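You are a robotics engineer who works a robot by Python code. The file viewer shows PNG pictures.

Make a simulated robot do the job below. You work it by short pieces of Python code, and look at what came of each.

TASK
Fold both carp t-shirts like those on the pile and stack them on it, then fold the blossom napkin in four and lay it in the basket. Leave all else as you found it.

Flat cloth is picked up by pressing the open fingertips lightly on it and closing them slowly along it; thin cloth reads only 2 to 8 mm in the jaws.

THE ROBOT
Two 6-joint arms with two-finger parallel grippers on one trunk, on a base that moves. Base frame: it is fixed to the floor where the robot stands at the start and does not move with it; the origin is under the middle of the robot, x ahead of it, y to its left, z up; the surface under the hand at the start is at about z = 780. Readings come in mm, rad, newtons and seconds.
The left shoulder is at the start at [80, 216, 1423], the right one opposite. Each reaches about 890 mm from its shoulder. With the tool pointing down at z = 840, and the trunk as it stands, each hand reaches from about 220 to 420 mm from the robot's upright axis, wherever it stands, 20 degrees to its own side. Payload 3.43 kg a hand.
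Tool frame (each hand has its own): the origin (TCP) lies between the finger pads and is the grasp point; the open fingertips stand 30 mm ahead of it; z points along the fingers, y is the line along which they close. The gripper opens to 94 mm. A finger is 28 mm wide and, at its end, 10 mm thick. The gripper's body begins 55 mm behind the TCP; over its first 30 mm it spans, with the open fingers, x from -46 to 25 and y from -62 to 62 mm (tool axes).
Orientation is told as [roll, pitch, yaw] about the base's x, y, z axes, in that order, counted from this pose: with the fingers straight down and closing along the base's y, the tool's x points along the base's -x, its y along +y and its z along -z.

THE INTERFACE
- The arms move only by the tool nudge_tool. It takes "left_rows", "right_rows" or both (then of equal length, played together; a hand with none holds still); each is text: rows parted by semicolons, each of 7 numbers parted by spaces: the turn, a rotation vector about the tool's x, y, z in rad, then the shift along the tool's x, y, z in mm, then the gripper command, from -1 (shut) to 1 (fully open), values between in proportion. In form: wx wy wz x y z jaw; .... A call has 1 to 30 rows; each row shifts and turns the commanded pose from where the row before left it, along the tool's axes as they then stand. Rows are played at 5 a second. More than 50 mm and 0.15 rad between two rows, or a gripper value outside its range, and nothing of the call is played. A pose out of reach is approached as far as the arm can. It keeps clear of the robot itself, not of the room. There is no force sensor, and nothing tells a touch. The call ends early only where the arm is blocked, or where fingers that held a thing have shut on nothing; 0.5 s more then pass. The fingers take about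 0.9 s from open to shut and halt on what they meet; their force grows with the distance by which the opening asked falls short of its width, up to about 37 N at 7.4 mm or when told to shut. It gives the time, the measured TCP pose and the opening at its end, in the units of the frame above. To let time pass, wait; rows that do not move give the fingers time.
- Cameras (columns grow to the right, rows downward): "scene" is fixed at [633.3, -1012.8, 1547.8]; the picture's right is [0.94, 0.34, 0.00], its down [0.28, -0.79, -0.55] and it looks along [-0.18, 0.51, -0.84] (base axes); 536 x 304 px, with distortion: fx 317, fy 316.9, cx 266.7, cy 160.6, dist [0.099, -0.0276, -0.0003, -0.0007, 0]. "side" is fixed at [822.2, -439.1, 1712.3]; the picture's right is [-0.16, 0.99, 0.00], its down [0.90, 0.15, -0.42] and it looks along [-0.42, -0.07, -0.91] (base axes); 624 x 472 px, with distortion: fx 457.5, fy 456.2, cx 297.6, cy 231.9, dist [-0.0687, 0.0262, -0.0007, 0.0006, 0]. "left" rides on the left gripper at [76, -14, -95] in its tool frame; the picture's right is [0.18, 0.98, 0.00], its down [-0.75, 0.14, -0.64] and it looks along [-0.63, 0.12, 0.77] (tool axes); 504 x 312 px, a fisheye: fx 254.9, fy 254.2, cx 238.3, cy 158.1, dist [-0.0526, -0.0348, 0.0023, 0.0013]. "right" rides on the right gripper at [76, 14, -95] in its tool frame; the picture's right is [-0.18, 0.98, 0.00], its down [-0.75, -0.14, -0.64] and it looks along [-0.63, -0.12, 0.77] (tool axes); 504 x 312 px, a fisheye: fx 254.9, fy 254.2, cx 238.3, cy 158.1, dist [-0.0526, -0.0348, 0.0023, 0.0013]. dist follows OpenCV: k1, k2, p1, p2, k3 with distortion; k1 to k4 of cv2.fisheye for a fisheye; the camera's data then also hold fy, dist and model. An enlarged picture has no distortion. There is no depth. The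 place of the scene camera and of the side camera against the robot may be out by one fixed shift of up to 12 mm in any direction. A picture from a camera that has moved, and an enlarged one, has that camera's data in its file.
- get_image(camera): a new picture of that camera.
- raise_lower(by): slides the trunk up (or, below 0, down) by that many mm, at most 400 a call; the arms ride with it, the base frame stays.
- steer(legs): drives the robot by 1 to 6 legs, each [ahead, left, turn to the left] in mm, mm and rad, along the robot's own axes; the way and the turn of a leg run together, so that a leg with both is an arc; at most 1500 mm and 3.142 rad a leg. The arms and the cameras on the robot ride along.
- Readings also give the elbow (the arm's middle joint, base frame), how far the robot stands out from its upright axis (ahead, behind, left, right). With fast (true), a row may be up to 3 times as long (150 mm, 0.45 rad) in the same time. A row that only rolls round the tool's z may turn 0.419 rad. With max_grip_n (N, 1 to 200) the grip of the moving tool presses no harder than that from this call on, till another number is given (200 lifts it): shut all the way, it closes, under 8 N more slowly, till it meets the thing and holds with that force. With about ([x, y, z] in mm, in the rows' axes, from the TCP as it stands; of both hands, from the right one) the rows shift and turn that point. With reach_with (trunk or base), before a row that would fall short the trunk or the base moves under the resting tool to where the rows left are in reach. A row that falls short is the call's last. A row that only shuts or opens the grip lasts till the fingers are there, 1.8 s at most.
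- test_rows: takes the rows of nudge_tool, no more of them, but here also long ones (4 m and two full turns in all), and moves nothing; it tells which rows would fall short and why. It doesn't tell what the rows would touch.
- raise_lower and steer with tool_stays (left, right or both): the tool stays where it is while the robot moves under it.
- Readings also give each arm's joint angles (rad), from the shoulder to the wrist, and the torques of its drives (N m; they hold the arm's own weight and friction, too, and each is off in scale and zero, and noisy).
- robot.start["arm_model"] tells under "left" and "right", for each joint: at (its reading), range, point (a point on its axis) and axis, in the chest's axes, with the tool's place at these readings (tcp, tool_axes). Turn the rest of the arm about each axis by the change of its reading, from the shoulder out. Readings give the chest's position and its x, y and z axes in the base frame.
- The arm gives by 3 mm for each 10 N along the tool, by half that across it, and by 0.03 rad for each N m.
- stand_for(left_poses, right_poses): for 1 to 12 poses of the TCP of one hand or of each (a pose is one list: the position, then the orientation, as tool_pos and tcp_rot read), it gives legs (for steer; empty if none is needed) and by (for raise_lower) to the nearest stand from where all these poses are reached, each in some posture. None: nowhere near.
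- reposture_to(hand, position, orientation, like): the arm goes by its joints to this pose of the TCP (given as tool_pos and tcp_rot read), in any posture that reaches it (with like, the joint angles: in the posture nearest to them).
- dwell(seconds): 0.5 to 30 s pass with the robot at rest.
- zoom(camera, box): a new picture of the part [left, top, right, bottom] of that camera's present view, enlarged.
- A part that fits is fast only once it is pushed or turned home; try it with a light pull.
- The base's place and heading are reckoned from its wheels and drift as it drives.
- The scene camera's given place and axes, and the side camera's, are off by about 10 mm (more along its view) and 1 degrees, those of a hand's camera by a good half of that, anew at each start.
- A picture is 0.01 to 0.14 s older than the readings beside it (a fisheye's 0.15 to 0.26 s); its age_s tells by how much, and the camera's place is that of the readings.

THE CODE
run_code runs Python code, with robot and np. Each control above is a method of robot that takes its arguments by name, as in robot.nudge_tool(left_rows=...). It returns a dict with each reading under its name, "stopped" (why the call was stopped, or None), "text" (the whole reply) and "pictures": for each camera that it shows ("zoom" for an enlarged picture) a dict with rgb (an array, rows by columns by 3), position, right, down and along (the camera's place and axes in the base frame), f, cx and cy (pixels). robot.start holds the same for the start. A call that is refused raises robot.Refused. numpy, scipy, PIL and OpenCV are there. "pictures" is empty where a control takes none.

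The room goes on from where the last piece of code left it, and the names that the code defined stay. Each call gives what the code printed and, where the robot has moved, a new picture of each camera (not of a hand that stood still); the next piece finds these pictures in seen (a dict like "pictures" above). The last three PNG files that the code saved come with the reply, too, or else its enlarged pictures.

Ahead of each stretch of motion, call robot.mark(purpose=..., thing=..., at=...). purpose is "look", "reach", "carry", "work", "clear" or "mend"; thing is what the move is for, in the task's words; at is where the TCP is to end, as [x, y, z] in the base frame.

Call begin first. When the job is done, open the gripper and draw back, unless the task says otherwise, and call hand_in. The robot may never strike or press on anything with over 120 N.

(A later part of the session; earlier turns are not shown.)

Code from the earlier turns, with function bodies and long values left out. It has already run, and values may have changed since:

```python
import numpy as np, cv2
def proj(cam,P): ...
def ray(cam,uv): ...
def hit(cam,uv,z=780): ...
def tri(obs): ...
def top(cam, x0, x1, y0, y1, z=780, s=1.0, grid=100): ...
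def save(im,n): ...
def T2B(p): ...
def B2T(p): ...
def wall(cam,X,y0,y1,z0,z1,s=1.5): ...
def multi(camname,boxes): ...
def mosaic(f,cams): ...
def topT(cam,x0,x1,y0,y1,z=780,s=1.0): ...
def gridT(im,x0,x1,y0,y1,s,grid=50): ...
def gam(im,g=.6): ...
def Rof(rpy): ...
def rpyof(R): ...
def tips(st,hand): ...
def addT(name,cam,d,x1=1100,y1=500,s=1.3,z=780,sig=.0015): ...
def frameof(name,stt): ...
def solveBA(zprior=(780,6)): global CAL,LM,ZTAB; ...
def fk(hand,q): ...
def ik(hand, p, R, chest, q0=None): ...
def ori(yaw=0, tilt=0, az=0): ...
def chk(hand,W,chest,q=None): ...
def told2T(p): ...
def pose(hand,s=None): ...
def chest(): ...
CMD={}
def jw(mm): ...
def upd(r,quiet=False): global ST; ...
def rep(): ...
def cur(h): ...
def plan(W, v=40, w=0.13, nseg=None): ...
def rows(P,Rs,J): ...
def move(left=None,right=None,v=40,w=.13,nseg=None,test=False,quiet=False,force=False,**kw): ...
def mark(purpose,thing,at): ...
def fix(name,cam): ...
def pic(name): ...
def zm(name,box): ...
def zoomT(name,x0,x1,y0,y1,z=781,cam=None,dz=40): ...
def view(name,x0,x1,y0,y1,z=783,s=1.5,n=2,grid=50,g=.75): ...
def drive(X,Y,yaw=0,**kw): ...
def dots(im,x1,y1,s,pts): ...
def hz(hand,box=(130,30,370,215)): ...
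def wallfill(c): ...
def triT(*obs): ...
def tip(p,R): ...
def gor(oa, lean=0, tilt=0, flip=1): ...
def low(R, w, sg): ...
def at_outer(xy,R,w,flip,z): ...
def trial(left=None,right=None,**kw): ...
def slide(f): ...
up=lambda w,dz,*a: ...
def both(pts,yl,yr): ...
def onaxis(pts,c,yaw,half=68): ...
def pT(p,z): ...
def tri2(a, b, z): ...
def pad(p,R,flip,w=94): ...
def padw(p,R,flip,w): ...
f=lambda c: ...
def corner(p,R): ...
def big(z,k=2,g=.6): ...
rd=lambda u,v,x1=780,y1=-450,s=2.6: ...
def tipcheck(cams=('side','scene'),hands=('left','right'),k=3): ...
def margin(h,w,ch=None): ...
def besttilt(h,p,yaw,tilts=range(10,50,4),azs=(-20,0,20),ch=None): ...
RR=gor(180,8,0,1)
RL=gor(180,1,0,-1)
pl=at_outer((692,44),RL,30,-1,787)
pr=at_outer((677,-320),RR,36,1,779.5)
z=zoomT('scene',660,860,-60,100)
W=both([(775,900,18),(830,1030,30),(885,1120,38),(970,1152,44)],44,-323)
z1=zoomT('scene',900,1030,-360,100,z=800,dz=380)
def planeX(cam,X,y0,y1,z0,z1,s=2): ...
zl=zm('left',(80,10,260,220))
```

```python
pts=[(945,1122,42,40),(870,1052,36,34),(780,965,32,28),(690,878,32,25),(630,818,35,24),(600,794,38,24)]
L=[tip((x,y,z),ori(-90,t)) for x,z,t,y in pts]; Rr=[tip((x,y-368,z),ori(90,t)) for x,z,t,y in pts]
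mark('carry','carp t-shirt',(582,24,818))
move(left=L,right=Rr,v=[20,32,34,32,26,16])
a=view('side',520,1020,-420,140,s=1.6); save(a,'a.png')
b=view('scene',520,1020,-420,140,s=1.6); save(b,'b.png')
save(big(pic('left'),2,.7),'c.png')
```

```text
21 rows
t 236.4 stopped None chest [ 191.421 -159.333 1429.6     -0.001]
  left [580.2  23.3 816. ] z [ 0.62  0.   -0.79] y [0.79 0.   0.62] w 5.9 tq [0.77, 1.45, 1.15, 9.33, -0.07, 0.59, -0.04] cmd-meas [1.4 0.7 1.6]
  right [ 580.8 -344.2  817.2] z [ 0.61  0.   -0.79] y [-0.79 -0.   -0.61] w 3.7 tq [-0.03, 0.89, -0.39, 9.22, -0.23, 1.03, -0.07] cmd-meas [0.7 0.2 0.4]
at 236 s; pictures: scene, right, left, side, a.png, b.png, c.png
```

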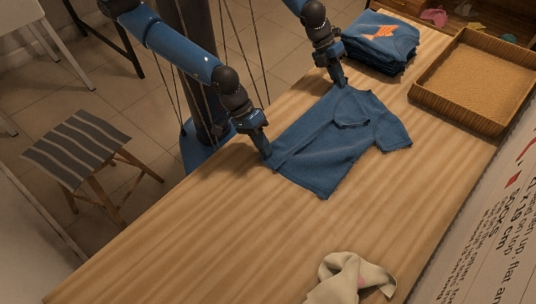

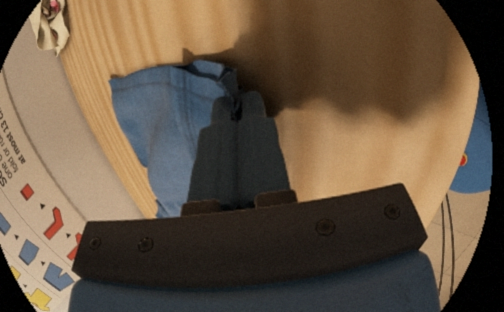

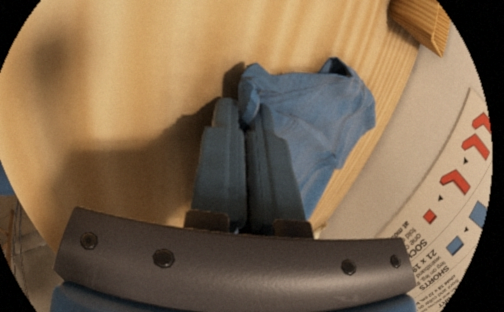

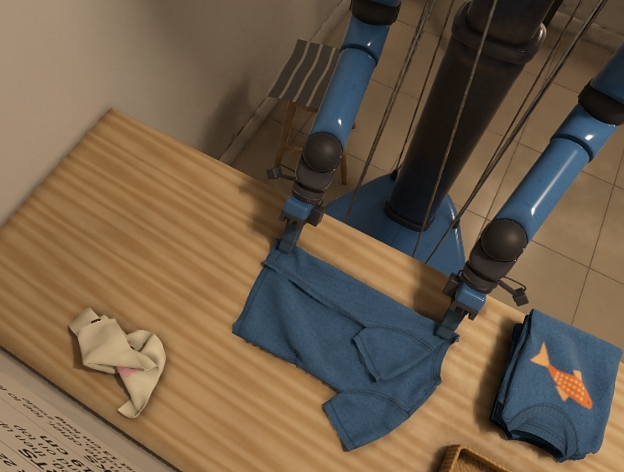

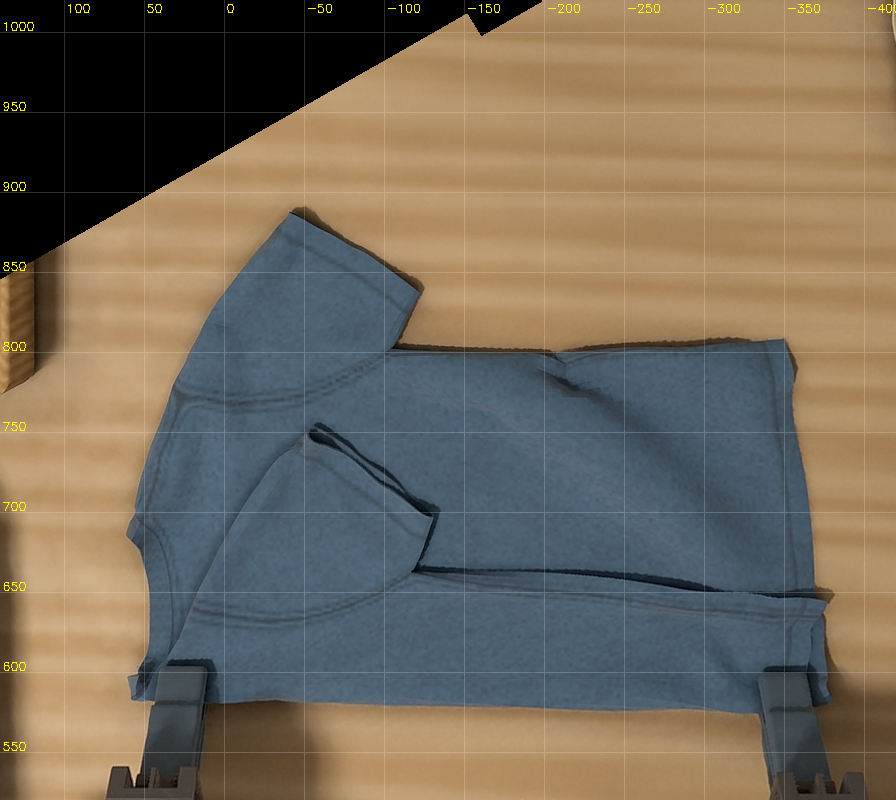

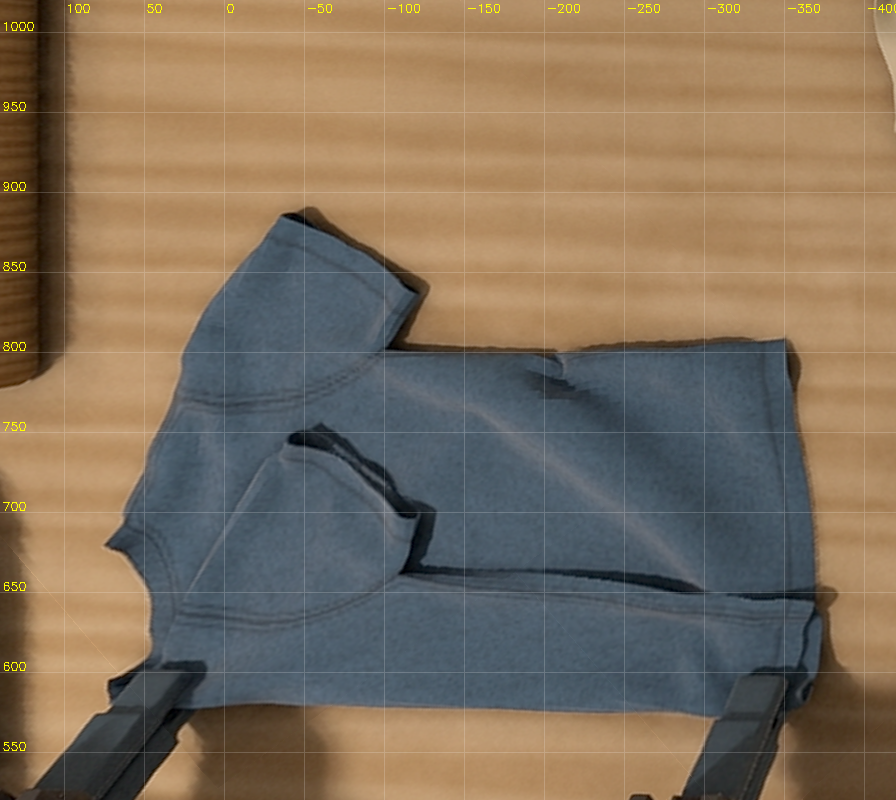

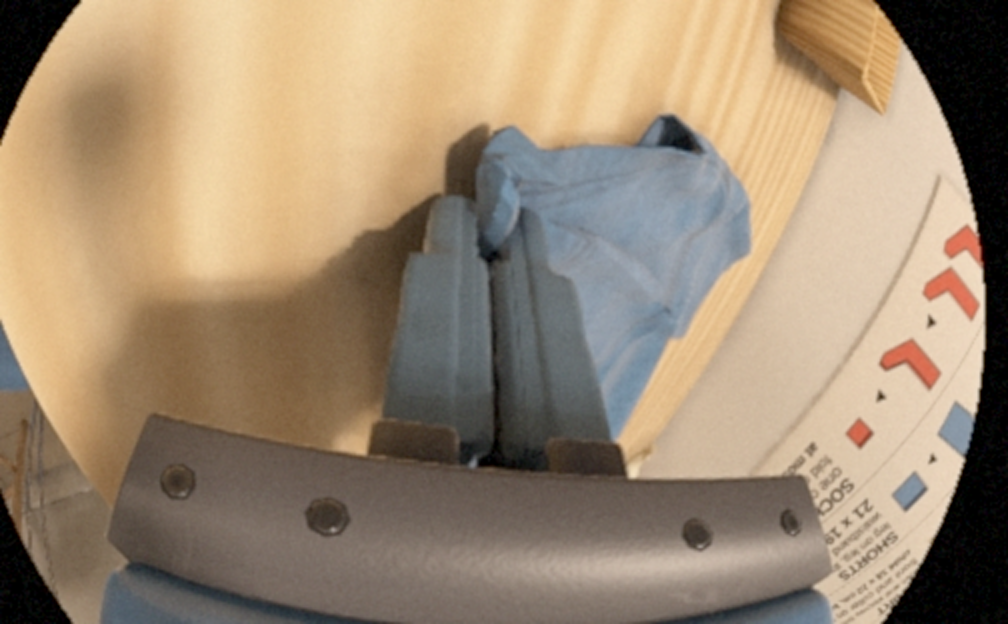

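```python
mark('clear','carp t-shirt',(548,24,822))
move(left=[tip((600,24,792),ori(-90,38))+(0,),tip((599,24,795),ori(-90,38))+(20,),tip((566,24,798),ori(-90,36))+(22,)],
     right=[tip((600,-344,790),ori(90,38)),tip((600,-344,789),ori(90,38)),tip((600,-344,789),ori(90,38))],nseg=[1,2,2],quiet=True)
RC=gor(-34,0,0,1)
mark('mend','carp t-shirt',(728,-62,860))
move(left=[tip((580,12,842),ori(-96,28))+(28,),((728,-62,860),RC,32)],v=36)
a=view('side',520,1020,-420,140,s=1.6); save(a,'a.png')
save(view('left',560,800,-150,90,z=790,s=3.2,n=2,grid=20),'b.png')
z1=zoomT('scene',660,780,-140,-30); save(big(z1,2),'c.png')
```

```text
8 rows
t 240.2 stopped None chest [ 190.369 -159.08  1429.6     -0.001]
  left [727.1 -62.6 859.4] z [ 0.  0. -1.] y [ 0.83 -0.56  0.  ] w 31.0 tq [0.92, 11.05, 1.18, 8.94, -0.03, 0.17, 0.02] cmd-meas [0.9 0.6 0.6]
  right [ 580.2 -344.   812.4] z [ 0.62  0.   -0.79] y [-0.79 -0.   -0.62] w 3.7 tq [-0.45, 0.96, -0.7, 8.87, -0.21, 1.18, 0.02] cmd-meas [1.3 0.  0.2]
at 240 s; pictures: scene, right, left, side, a.png, b.png, c.png
```

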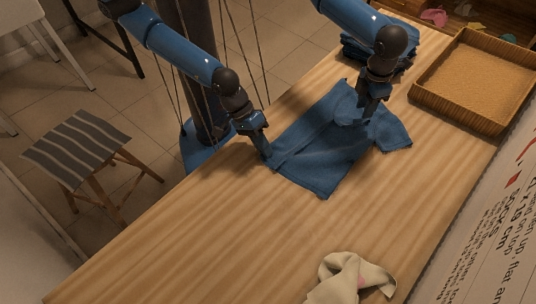

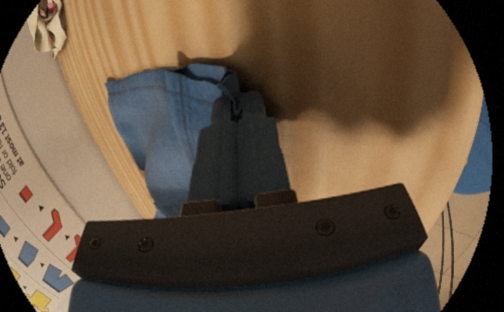

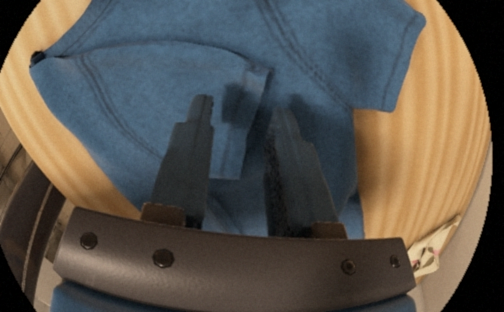

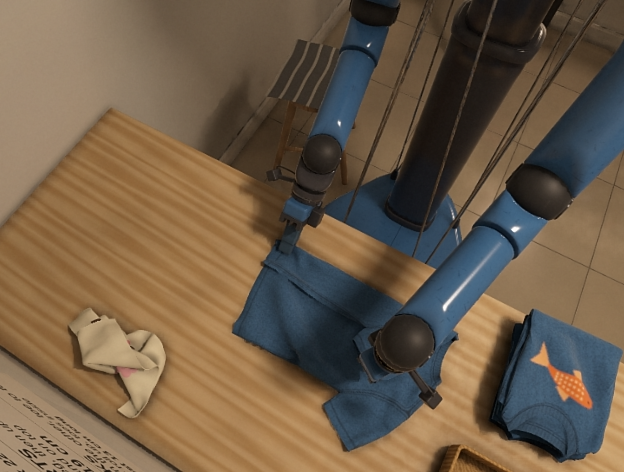

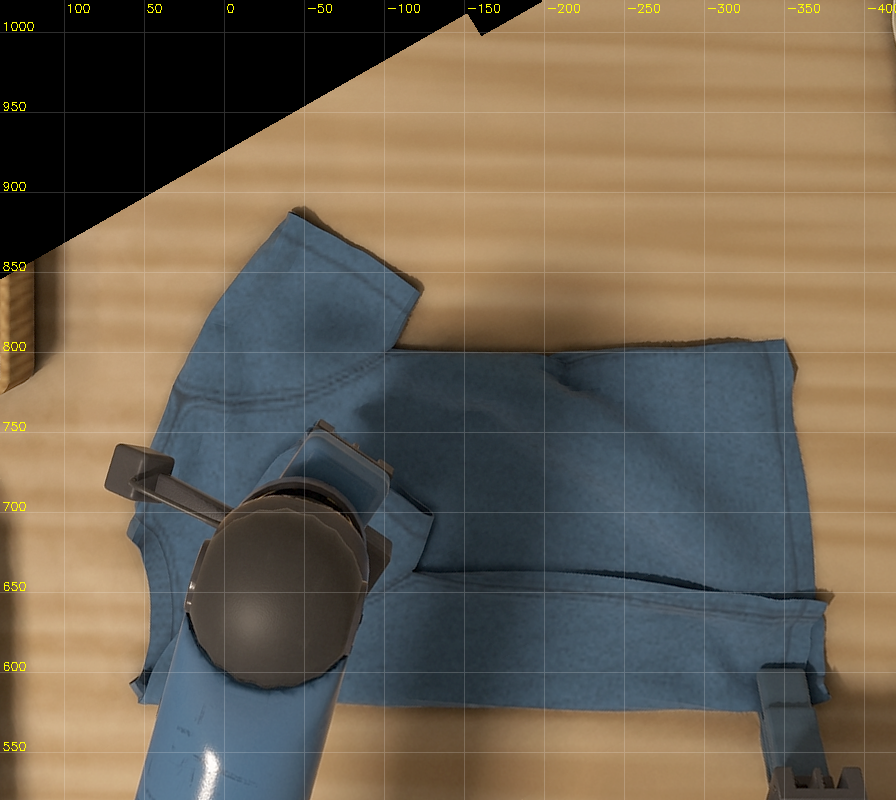

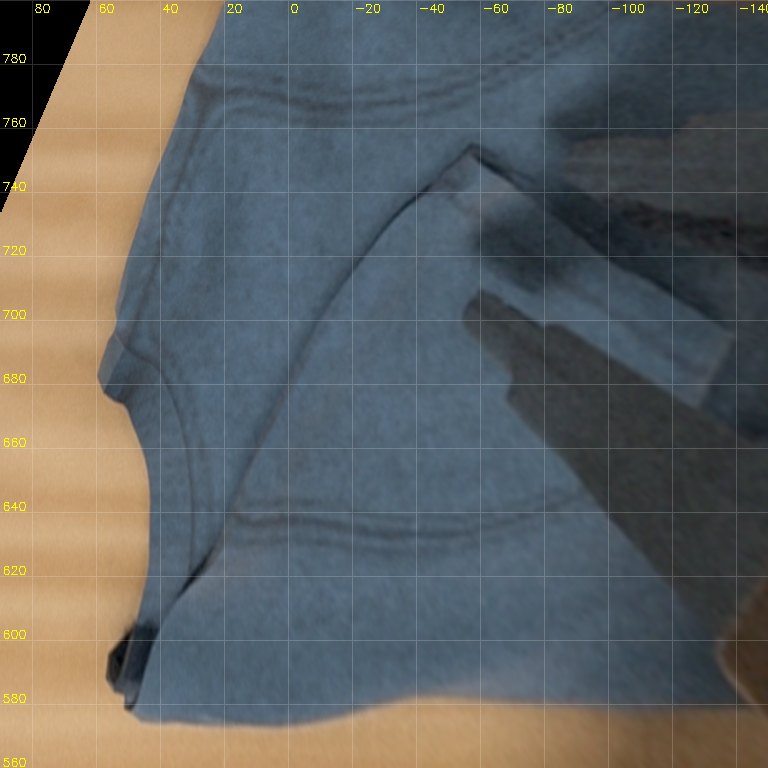

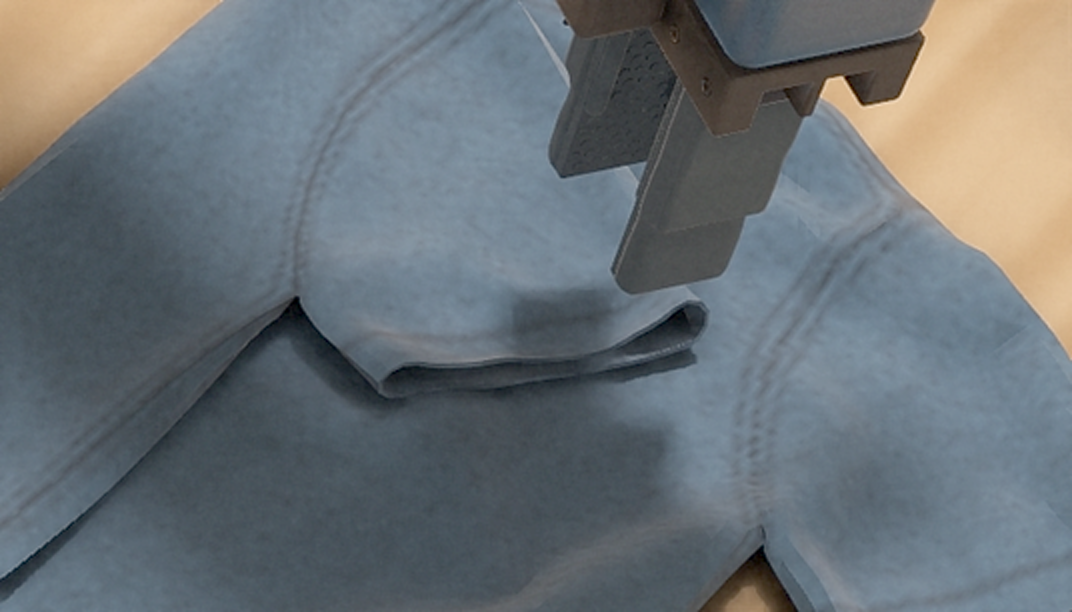

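```python
zl=zm('left',(190,40,370,190)); save(big(zl,1.8),'a.png')
cl=pic('left'); cs=pic('side')
print(triT((z1,np.array([384,392])/2),(cl,proj(cl,pT((698,-137),790)))))
print(triT((z1,np.array([706,315])/2),(cl,proj(cl,pT((752,-57),790)))))
print(triT((z1,np.array([764,535])/2),(cs,proj(cs,pT((803,-104),783)))))
print(triT((z1,np.array([890,207])/2),(cl,proj(cl,pT((771,26),790)))))
print(triT((z1,np.array([298,299])/2),(cs,proj(cs,pT((663,-118),783)))))
```

```text
(array([ 701.8, -131.5,  795.7]), [1.6, 1.6])
(array([753. , -54.3, 796.3]), [0.9, 0.9])
(array([ 803.4, -104.3,  791.8]), [0.6, 0.6])
(array([770.1,  26.5, 782.2]), [1.9, 1.9])
(array([ 666.4, -118.1,  793.1]), [0.6, 0.6])
at 240 s; pictures: a.png
```

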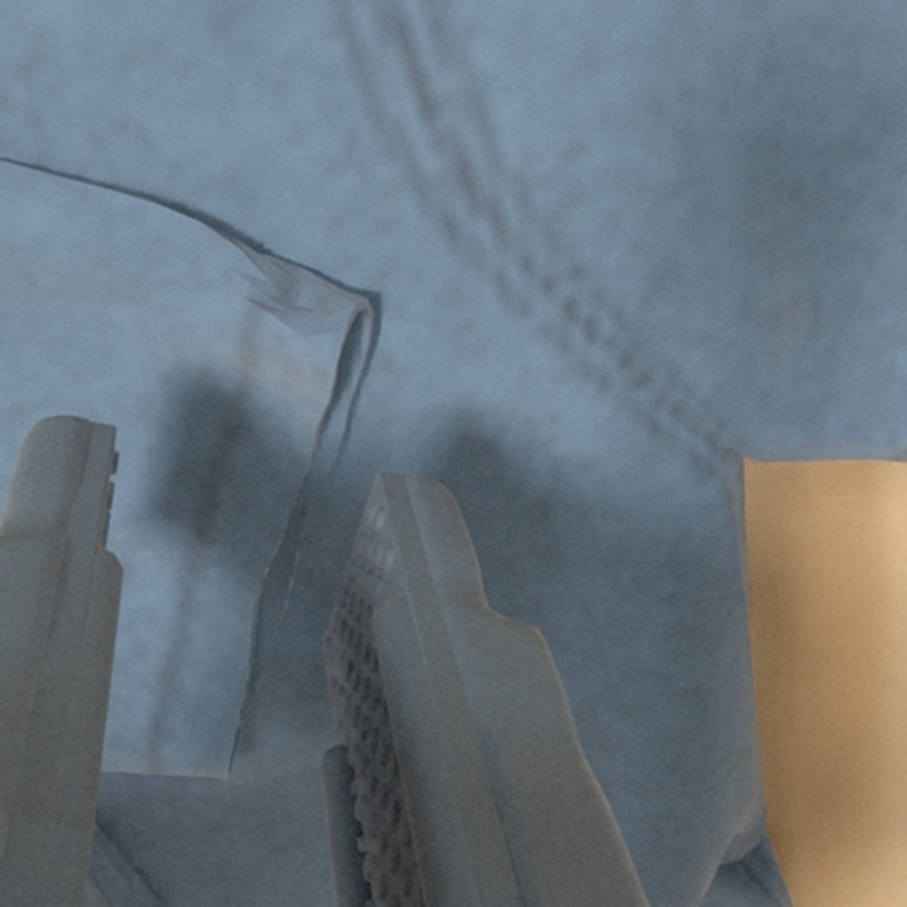

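```python
RC=gor(-35,0,0,1); n_=np.array([.82,-.574,0]); pc=np.array([736.8,-61,817.2])
move(left=[(pc,RC,30)],v=14)
move(left=[(pc-12*n_,RC,0)]*2,nseg=[5,1])
move(left=[tip((706,-50,826),ori(-120,0))+(0,)],v=20)
save(hz('left',(100,10,400,240)),'c.png')
z1=zoomT('scene',620,800,-140,0); save(big(z1,2),'d.png')
```

```text
4 rows
t 241.9 stopped None chest [ 191.362 -159.461 1429.6     -0.001]
  left [736.6 -61.1 816.3] z [-0.  0. -1.] y [ 0.82 -0.57 -0.  ] w 30.1 tq [0.68, 11.46, 1.1, 8.41, -0.02, 0.12, -0.01] cmd-meas [0.2 0.1 0.9]
  right [ 580.8 -344.2  812.1] z [ 0.62  0.   -0.79] y [-0.79 -0.   -0.62] w 3.7 tq [-0.18, 0.82, -0.56, 8.98, -0.17, 1.03, -0.06] cmd-meas [0.7 0.2 0.5]
6 rows
t 243.4 stopped None chest [ 191.233 -159.402 1429.6     -0.001]
  left [727.2 -54.9 816.7] z [ 0.    0.01 -1.  ] y [ 0.82 -0.57 -0.  ] w 3.1 tq [0.8, 11.08, 0.98, 8.21, -0.08, 0.05, 0.0] cmd-meas [-0.3  0.8  0.5]
  right [ 580.7 -344.2  812.1] z [ 0.62  0.   -0.79] y [-0.79 -0.   -0.62] w 3.7 tq [-0.18, 0.67, -0.48, 8.95, -0.2, 1.08, -0.05] cmd-meas [0.8 0.2 0.5]
3 rows
t 244.4 stopped None chest [ 191.199 -159.308 1429.6     -0.001]
  left [705.  -50.3 854.7] z [ 0.  0. -1.] y [ 0.86 -0.5   0.  ] w 3.1 tq [0.8, 10.46, 0.99, 8.84, -0.04, 0.14, 0.0] cmd-meas [1.  0.3 1.3]
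  right [ 580.7 -344.2  812.1] z [ 0.62  0.   -0.79] y [-0.79 -0.   -0.62] w 3.7 tq [-0.64, 0.56, -0.64, 9.19, -0.24, 1.02, 0.03] cmd-meas [0.8 0.2 0.5]
at 245 s; pictures: scene, left, side, c.png, d.png
```

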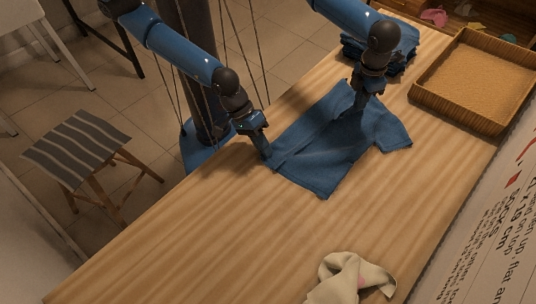

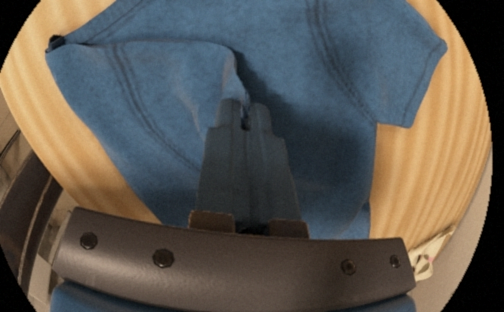

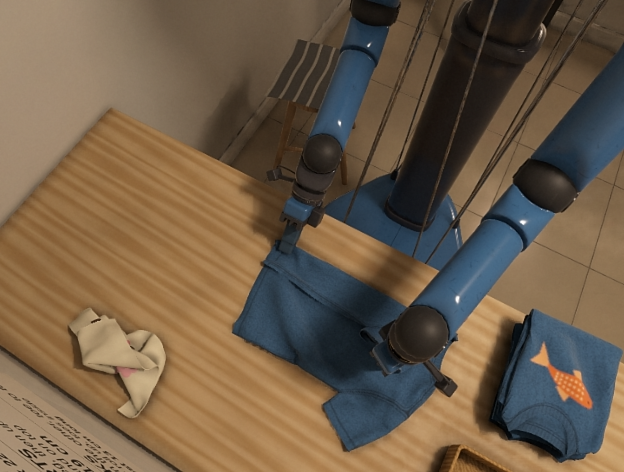

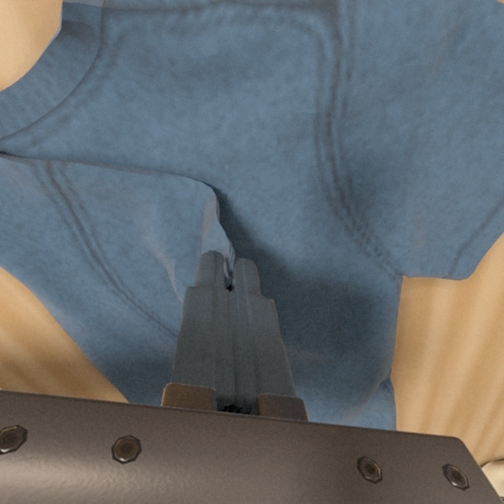

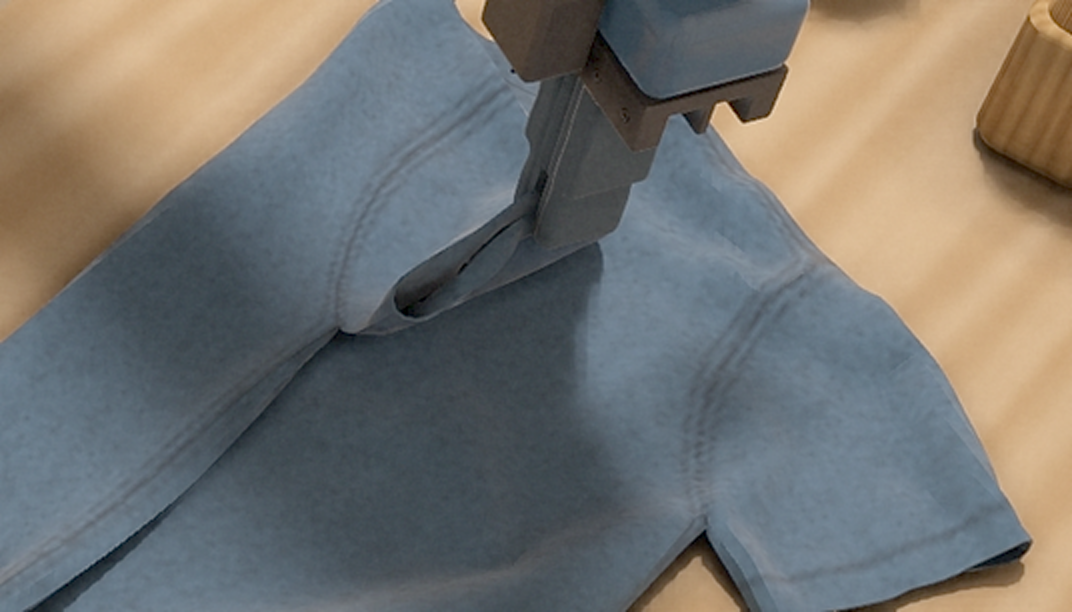

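```python
L=[tip((655,-47,888),ori(-112,0)),tip((592,-46,922),ori(-102,0)),tip((532,-46,908),ori(-92,4)),tip((590,-48,908),ori(-102,0)),tip((652,-52,868),ori(-116,-3)),tip((688,-57,806),ori(-124,-8))]
move(left=L,v=30)
a=view('side',520,920,-420,140,s=1.6); save(a,'a.png')
save(view('left',530,800,-150,90,z=788,s=3,n=2,grid=20),'b.png')
z1=zoomT('scene',560,760,-140,60); save(big(z1,2),'c.png')
```

```text
18 rows
t 248.7 stopped None chest [ 190.823 -159.446 1429.6     -0.001]
  left [691.2 -57.3 834.9] z [-0.13  0.   -0.99] y [ 0.83 -0.55 -0.11] w 3.1 tq [0.63, 10.6, 0.91, 8.77, -0.02, 0.03, -0.02] cmd-meas [1.  0.3 0.8]
  right [ 580.5 -344.2  812.3] z [ 0.62  0.   -0.79] y [-0.79 -0.   -0.62] w 3.7 tq [-0.02, 0.87, -0.6, 8.95, -0.21, 1.13, -0.02] cmd-meas [1.1 0.2 0.3]
at 249 s; pictures: scene, left, side, a.png, b.png, c.png
```

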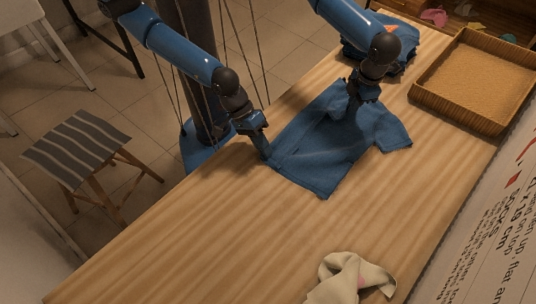

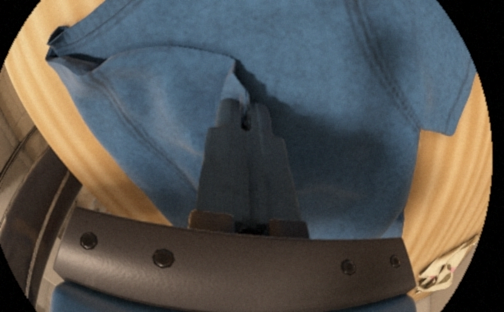

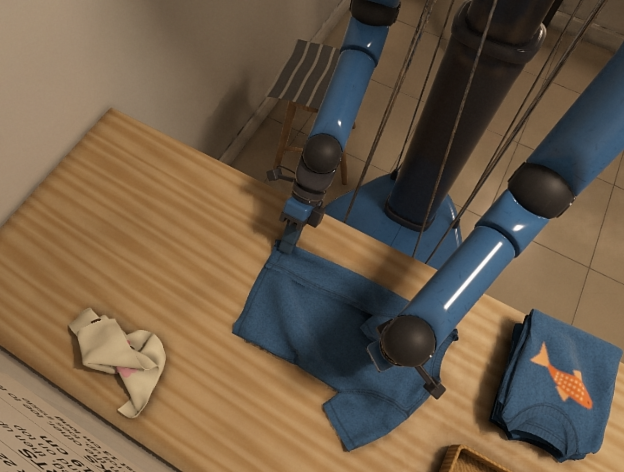

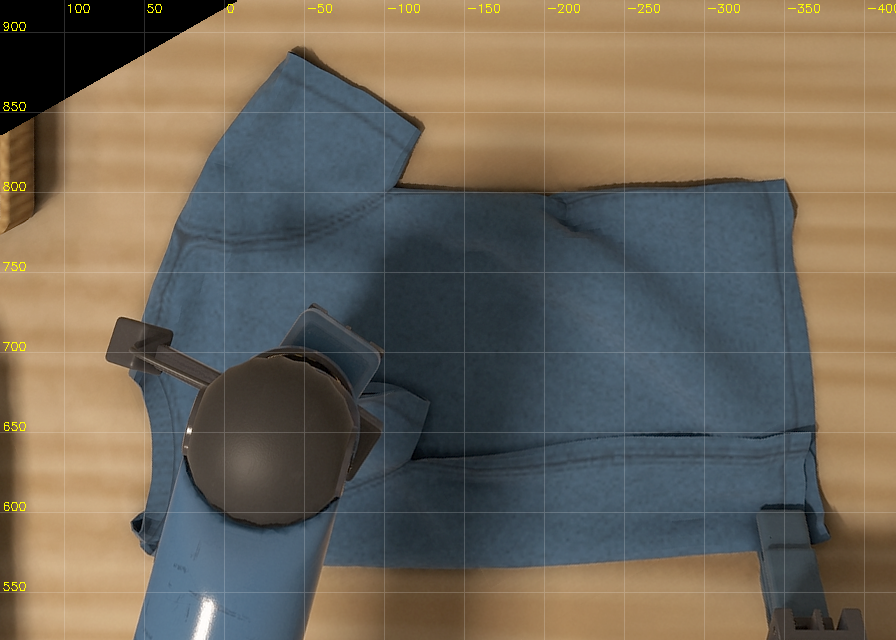

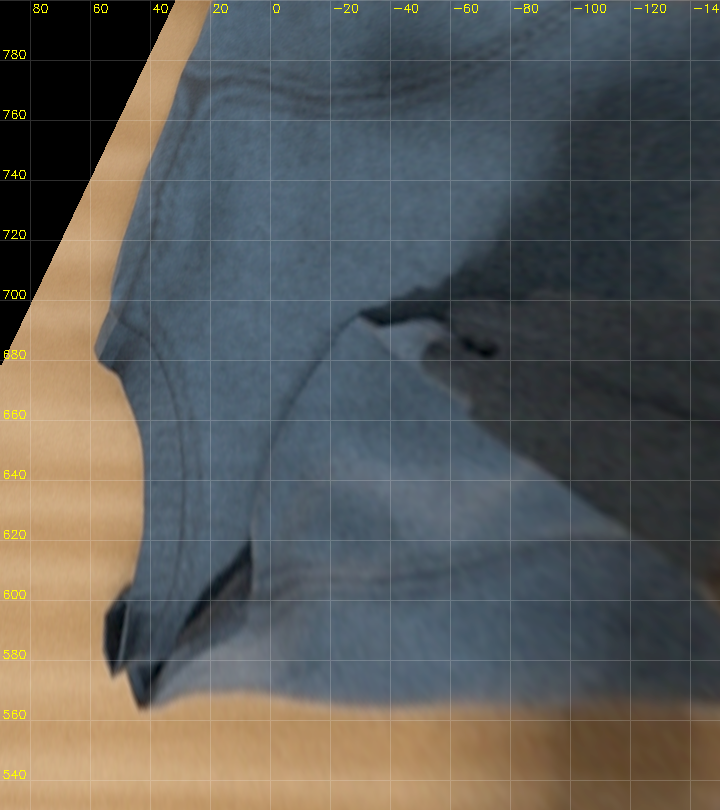

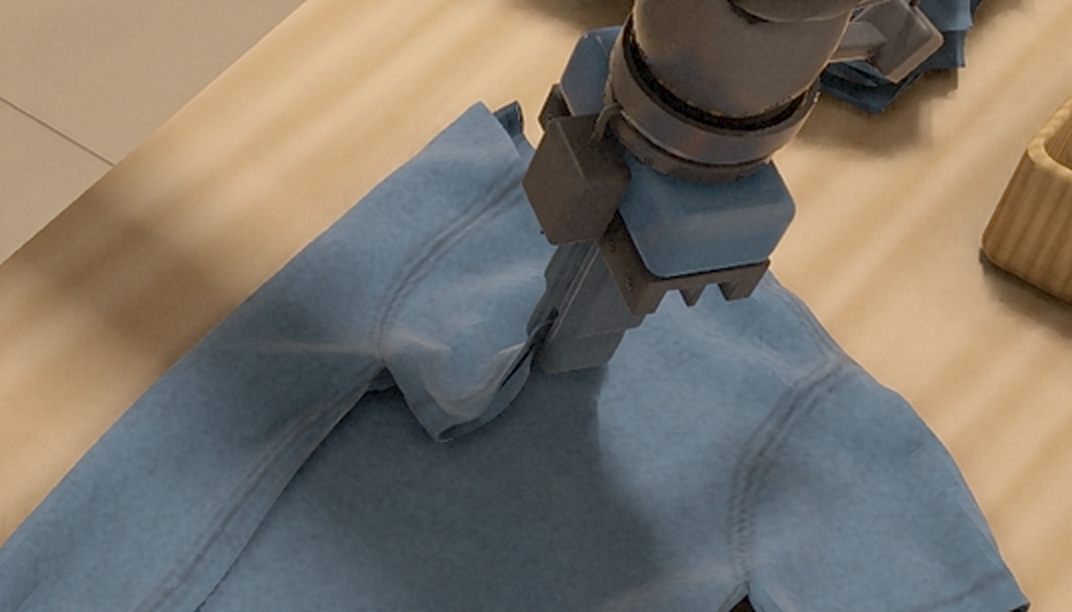

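```python
c=list(chest()); c[2]=1300
RA=gor(-32,3,0,1); RH=gor(0,6,0,-1)
print([round(margin(h,w,c)[0],2) for h,w in (('left',((870,-49,811),RA)),('left',tip((820,-46,865),ori(-112,10))),('left',tip((735,-46,900),ori(-90,28))),('left',tip((660,-46,870),ori(-75,36))),('left',tip((600,-46,800),ori(-62,40))),('right',((800,-334,812),RH)),('right',tip((738,-338,832),ori(90,15))),('right',tip((678,-340,795),ori(90,35))))])
move(left=[tip((705,-63,795),ori(-125,-10))+(0,)],right=[tip((600,-344,789),ori(90,38))+(0,)],nseg=[2],quiet=True)
mark('clear','carp t-shirt',(728,-76,830))
move(left=[tip((707,-64,795),ori(-125,-10))+(14,),tip((726,-77,797),ori(-125,-6))+(18,)],right=[tip((599,-344,793),ori(90,38))+(20,),tip((568,-344,796),ori(90,36))+(22,)],nseg=[2,2],quiet=True)
mark('reach','carp t-shirt',(868,-49,856))
move(left=[tip((760,-72,850),ori(-124,0))+(26,),((868,-49,986),RA,32)],right=[tip((590,-342,850),ori(90,26))+(26,),((800,-334,984),RH,32)],v=44)
r=robot.raise_lower(by=-130);CMD.clear();upd(r)
a=view('side',520,920,-420,140,s=1.6); save(a,'a.png')
save(view('left',800,940,-140,20,z=785,s=4,n=1,grid=20),'b.png')
save(view('right',740,860,-400,-280,z=783,s=5,n=1,grid=20),'c.png')
```

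```text
[np.float64(0.38), np.float64(0.2), np.float64(0.27), np.float64(0.32), np.float64(0.38), np.float64(0.23), np.float64(0.24), np.float64(0.51)]
9 rows
t 254.7 stopped None chest [ 190.917 -159.412 1429.6     -0.001]
  left [866.2 -49.5 986. ] z [-0.04  0.03 -1.  ] y [ 0.85 -0.52 -0.05] w 31.0 tq [0.73, 16.25, 0.95, 9.06, -0.05, 0.06, 0.01] cmd-meas [1.8 0.5 0. ]
  right [ 799.  -334.1  983.4] z [-0.1  -0.   -0.99] y [-0.99 -0.01  0.1 ] w 32.9 tq [-0.2, 15.28, -0.67, 9.09, -0.1, -0.04, -0.03] cmd-meas [1.  0.1 0.6]
t 256.9 stopped None chest [ 191.293 -159.273 1300.2     -0.001]
  left [866.2 -49.8 856.3] z [-0.04  0.03 -1.  ] y [ 0.85 -0.52 -0.05] w 31.0 tq [0.78, 16.11, 0.84, 9.18, -0.06, 0.09, -0.02] 
  right [ 799.1 -333.7  854.2] z [-0.1  -0.   -0.99] y [-0.99 -0.01  0.1 ] w 32.9 tq [0.18, 15.03, -0.48, 8.56, -0.17, 0.03, -0.09]
at 257 s; pictures: scene, right, left, side, a.png, b.png, c.png
```

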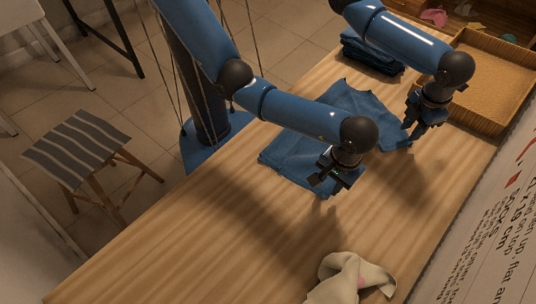

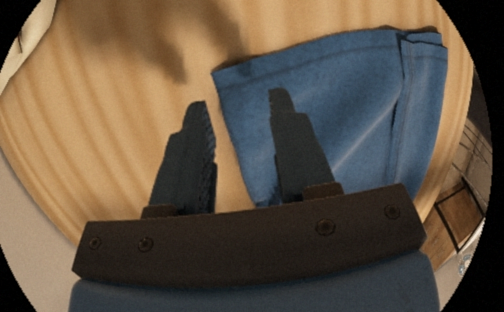

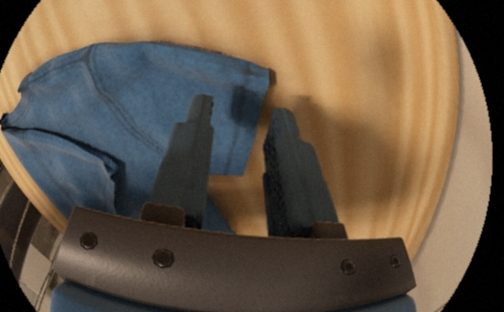

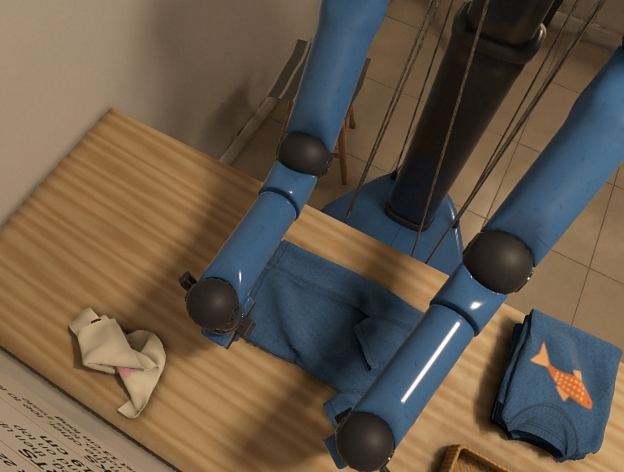

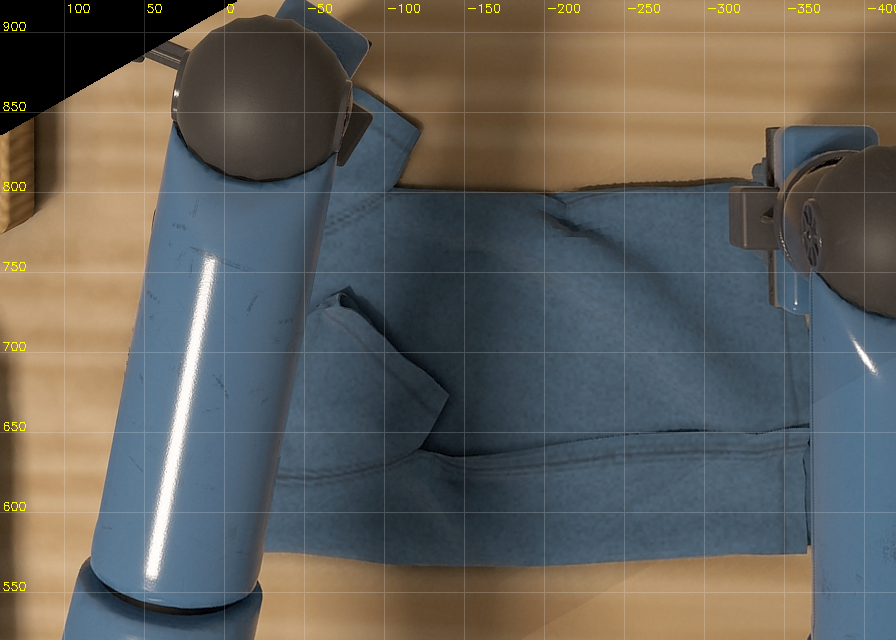

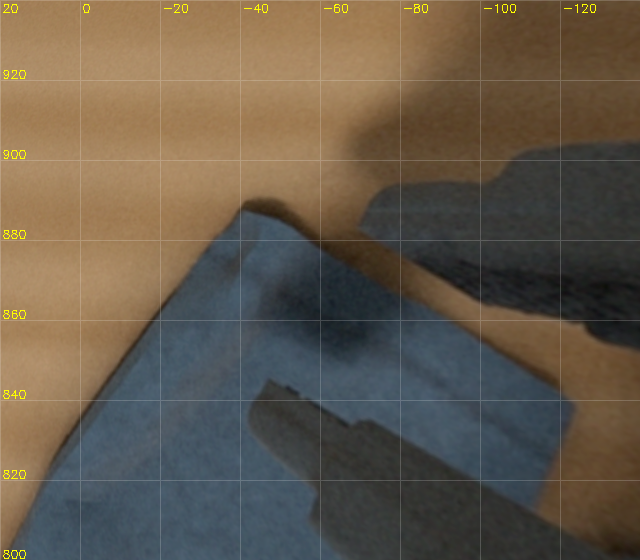

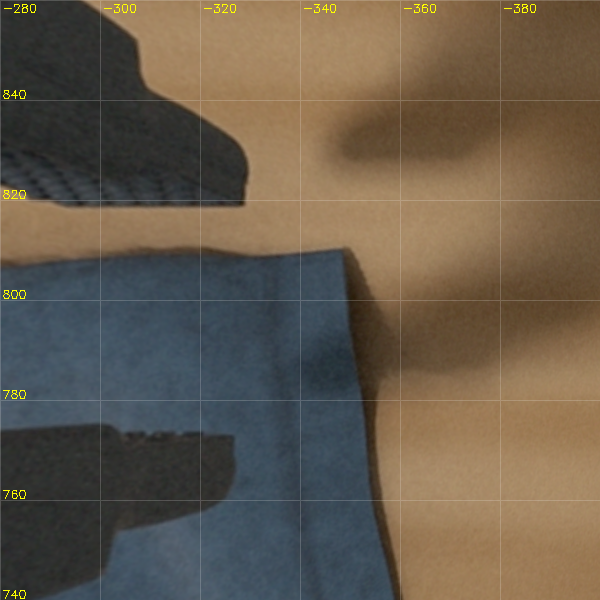

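```python
RA=gor(-32,3,0,1); na=np.array([.848,-.53,0])
pa=at_outer((884.5,-57.5),RA,32,1,779.5); ph=at_outer((814,-335),RH,32,-1,779.3); print(pa,ph)
move(left=[(pa,RA,32)],right=[(ph,RH,32)],v=14)
mark('work','carp t-shirt',(590,-46,825))
move(left=[(pa-14*na+[0,0,.8],RA,0)]*2,right=[(ph+[-15,0,.8],RH,0)]*2,nseg=[5,1])
move(left=[tip((850,-45,816),ori(-118,3))+(0,)],right=[tip((780,-336,803),ori(90,-2))+(0,)],v=20)
save(hz('left',(100,10,400,240)),'c.png');save(hz('right',(100,10,400,240)),'d.png')
```

```text
[872.281 -49.865 810.715] [ 801.224 -335.     811.644]
4 rows
t 258.2 stopped None chest [ 190.636 -159.515 1300.2     -0.001]
  left [871.9 -50.2 812.3] z [-0.04  0.03 -1.  ] y [ 0.85 -0.53 -0.05] w 31.0 tq [0.23, 15.52, 0.91, 7.67, 0.04, -0.08, 0.03] cmd-meas [ 0.4  0.3 -1.6]
  right [ 800.7 -335.3  812.7] z [-0.1   0.   -0.99] y [-0.99  0.    0.1 ] w 33.2 tq [-1.32, 14.08, -0.59, 8.1, 0.03, -0.32, -0.03] cmd-meas [ 0.6  0.3 -1.1]
6 rows
t 265.3 stopped None chest [ 190.823 -159.446 1300.2     -0.001]
  left [861.2 -42.8 813. ] z [-0.04  0.03 -1.  ] y [ 0.84 -0.54 -0.05] w 6.2 tq [1.0, 14.9, 1.15, 7.17, -0.12, -0.01, -0.04] cmd-meas [-0.8  0.4 -1.5]
  right [ 786.3 -335.   812.2] z [-0.11 -0.   -0.99] y [-0.99  0.01  0.11] w 2.5 tq [-0.89, 14.08, -0.52, 8.08, -0.1, 0.29, -0.02] cmd-meas [-0.1  0.   0.2]
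2 rows
t 266.8 stopped None chest [ 191.327 -159.367 1300.2     -0.001]
  left [849.1 -45.5 845.9] z [ 0.05 -0.   -1.  ] y [ 0.88 -0.47  0.04] w 3.1 tq [0.81, 15.28, 1.12, 8.91, -0.02, 0.19, -0.03] cmd-meas [-0.7  0.5  0.1]
  right [ 781.4 -336.3  831.8] z [-0.04  0.   -1.  ] y [-1.    0.01  0.04] w 2.5 tq [-0.41, 14.38, -0.44, 8.78, -0.1, 0.1, -0.04] cmd-meas [-0.4  0.3  1.2]
at 267 s; pictures: scene, right, left, side, c.png, d.png
```

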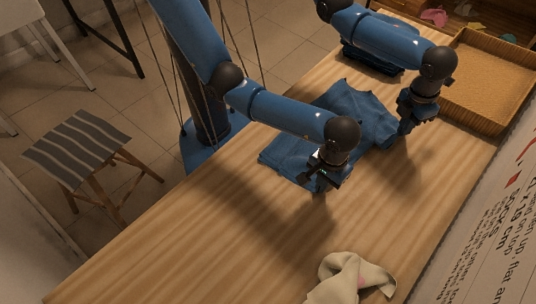

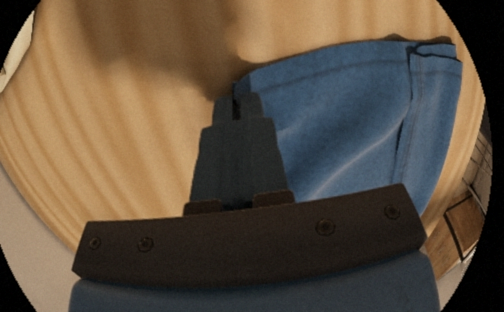

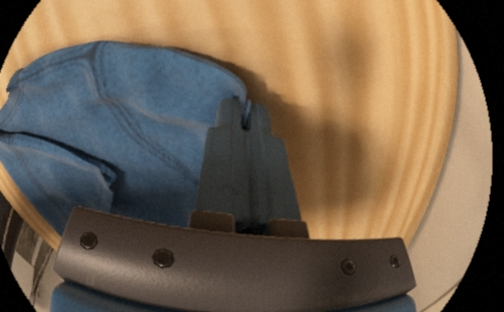

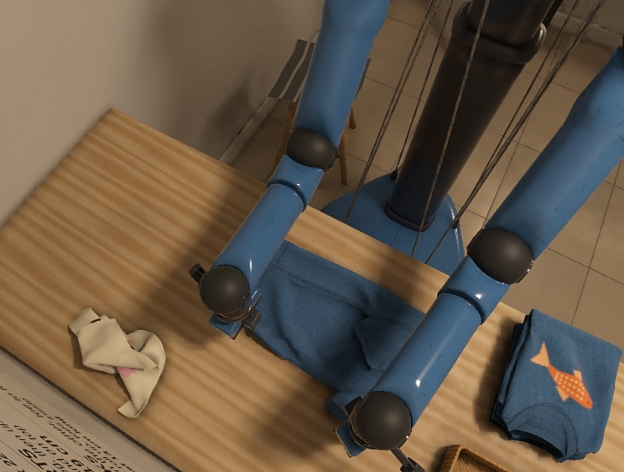

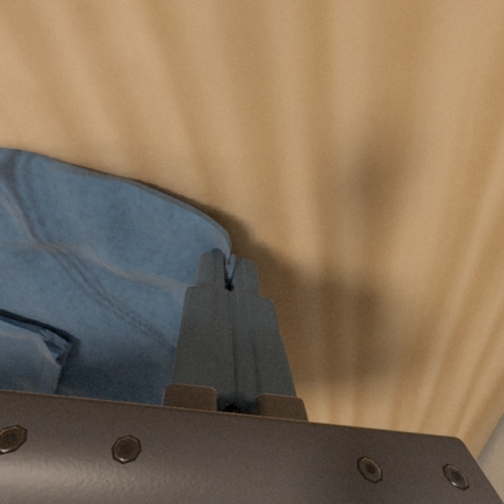

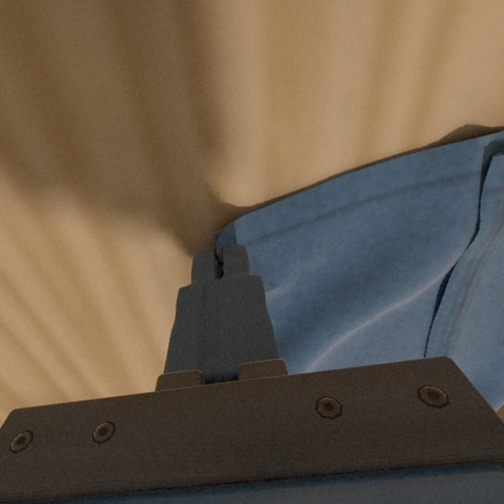

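```python
L=[tip((802,-44,852),ori(-106,12)),tip((745,-44,864),ori(-90,22)),tip((688,-45,846),ori(-75,30)),tip((640,-47,812),ori(-62,35))]
Rr=[tip((762,-338,820),ori(90,6)),tip((738,-340,829),ori(90,16)),tip((712,-342,820),ori(90,26)),tip((692,-344,800),ori(90,33))]
move(left=L,right=Rr,v=26)
a=view('side',520,920,-420,140,s=1.6); save(a,'a.png')
b=view('scene',520,920,-420,140,s=1.6); save(b,'b.png')
save(view('left',530,800,-150,90,z=788,s=3,n=2,grid=20),'c.png')
```

```text
12 rows
t 270.0 stopped None chest [ 190.883 -159.318 1300.2     -0.001]
  left [623.  -47.1 837.4] z [ 0.57 -0.   -0.82] y [0.72 0.47 0.51] w 2.8 tq [1.05, 4.02, 1.14, 9.83, -0.19, 0.66, 0.03] cmd-meas [-0.2  0.1 -0.8]
  right [ 675.9 -344.1  824.6] z [ 0.54 -0.   -0.84] y [-0.84  0.01 -0.54] w 2.5 tq [-0.41, 5.72, -0.68, 9.66, -0.18, 0.99, -0.06] cmd-meas [-0.3  0.1  0.6]
at 270 s; pictures: scene, right, left, side, a.png, b.png, c.png
```

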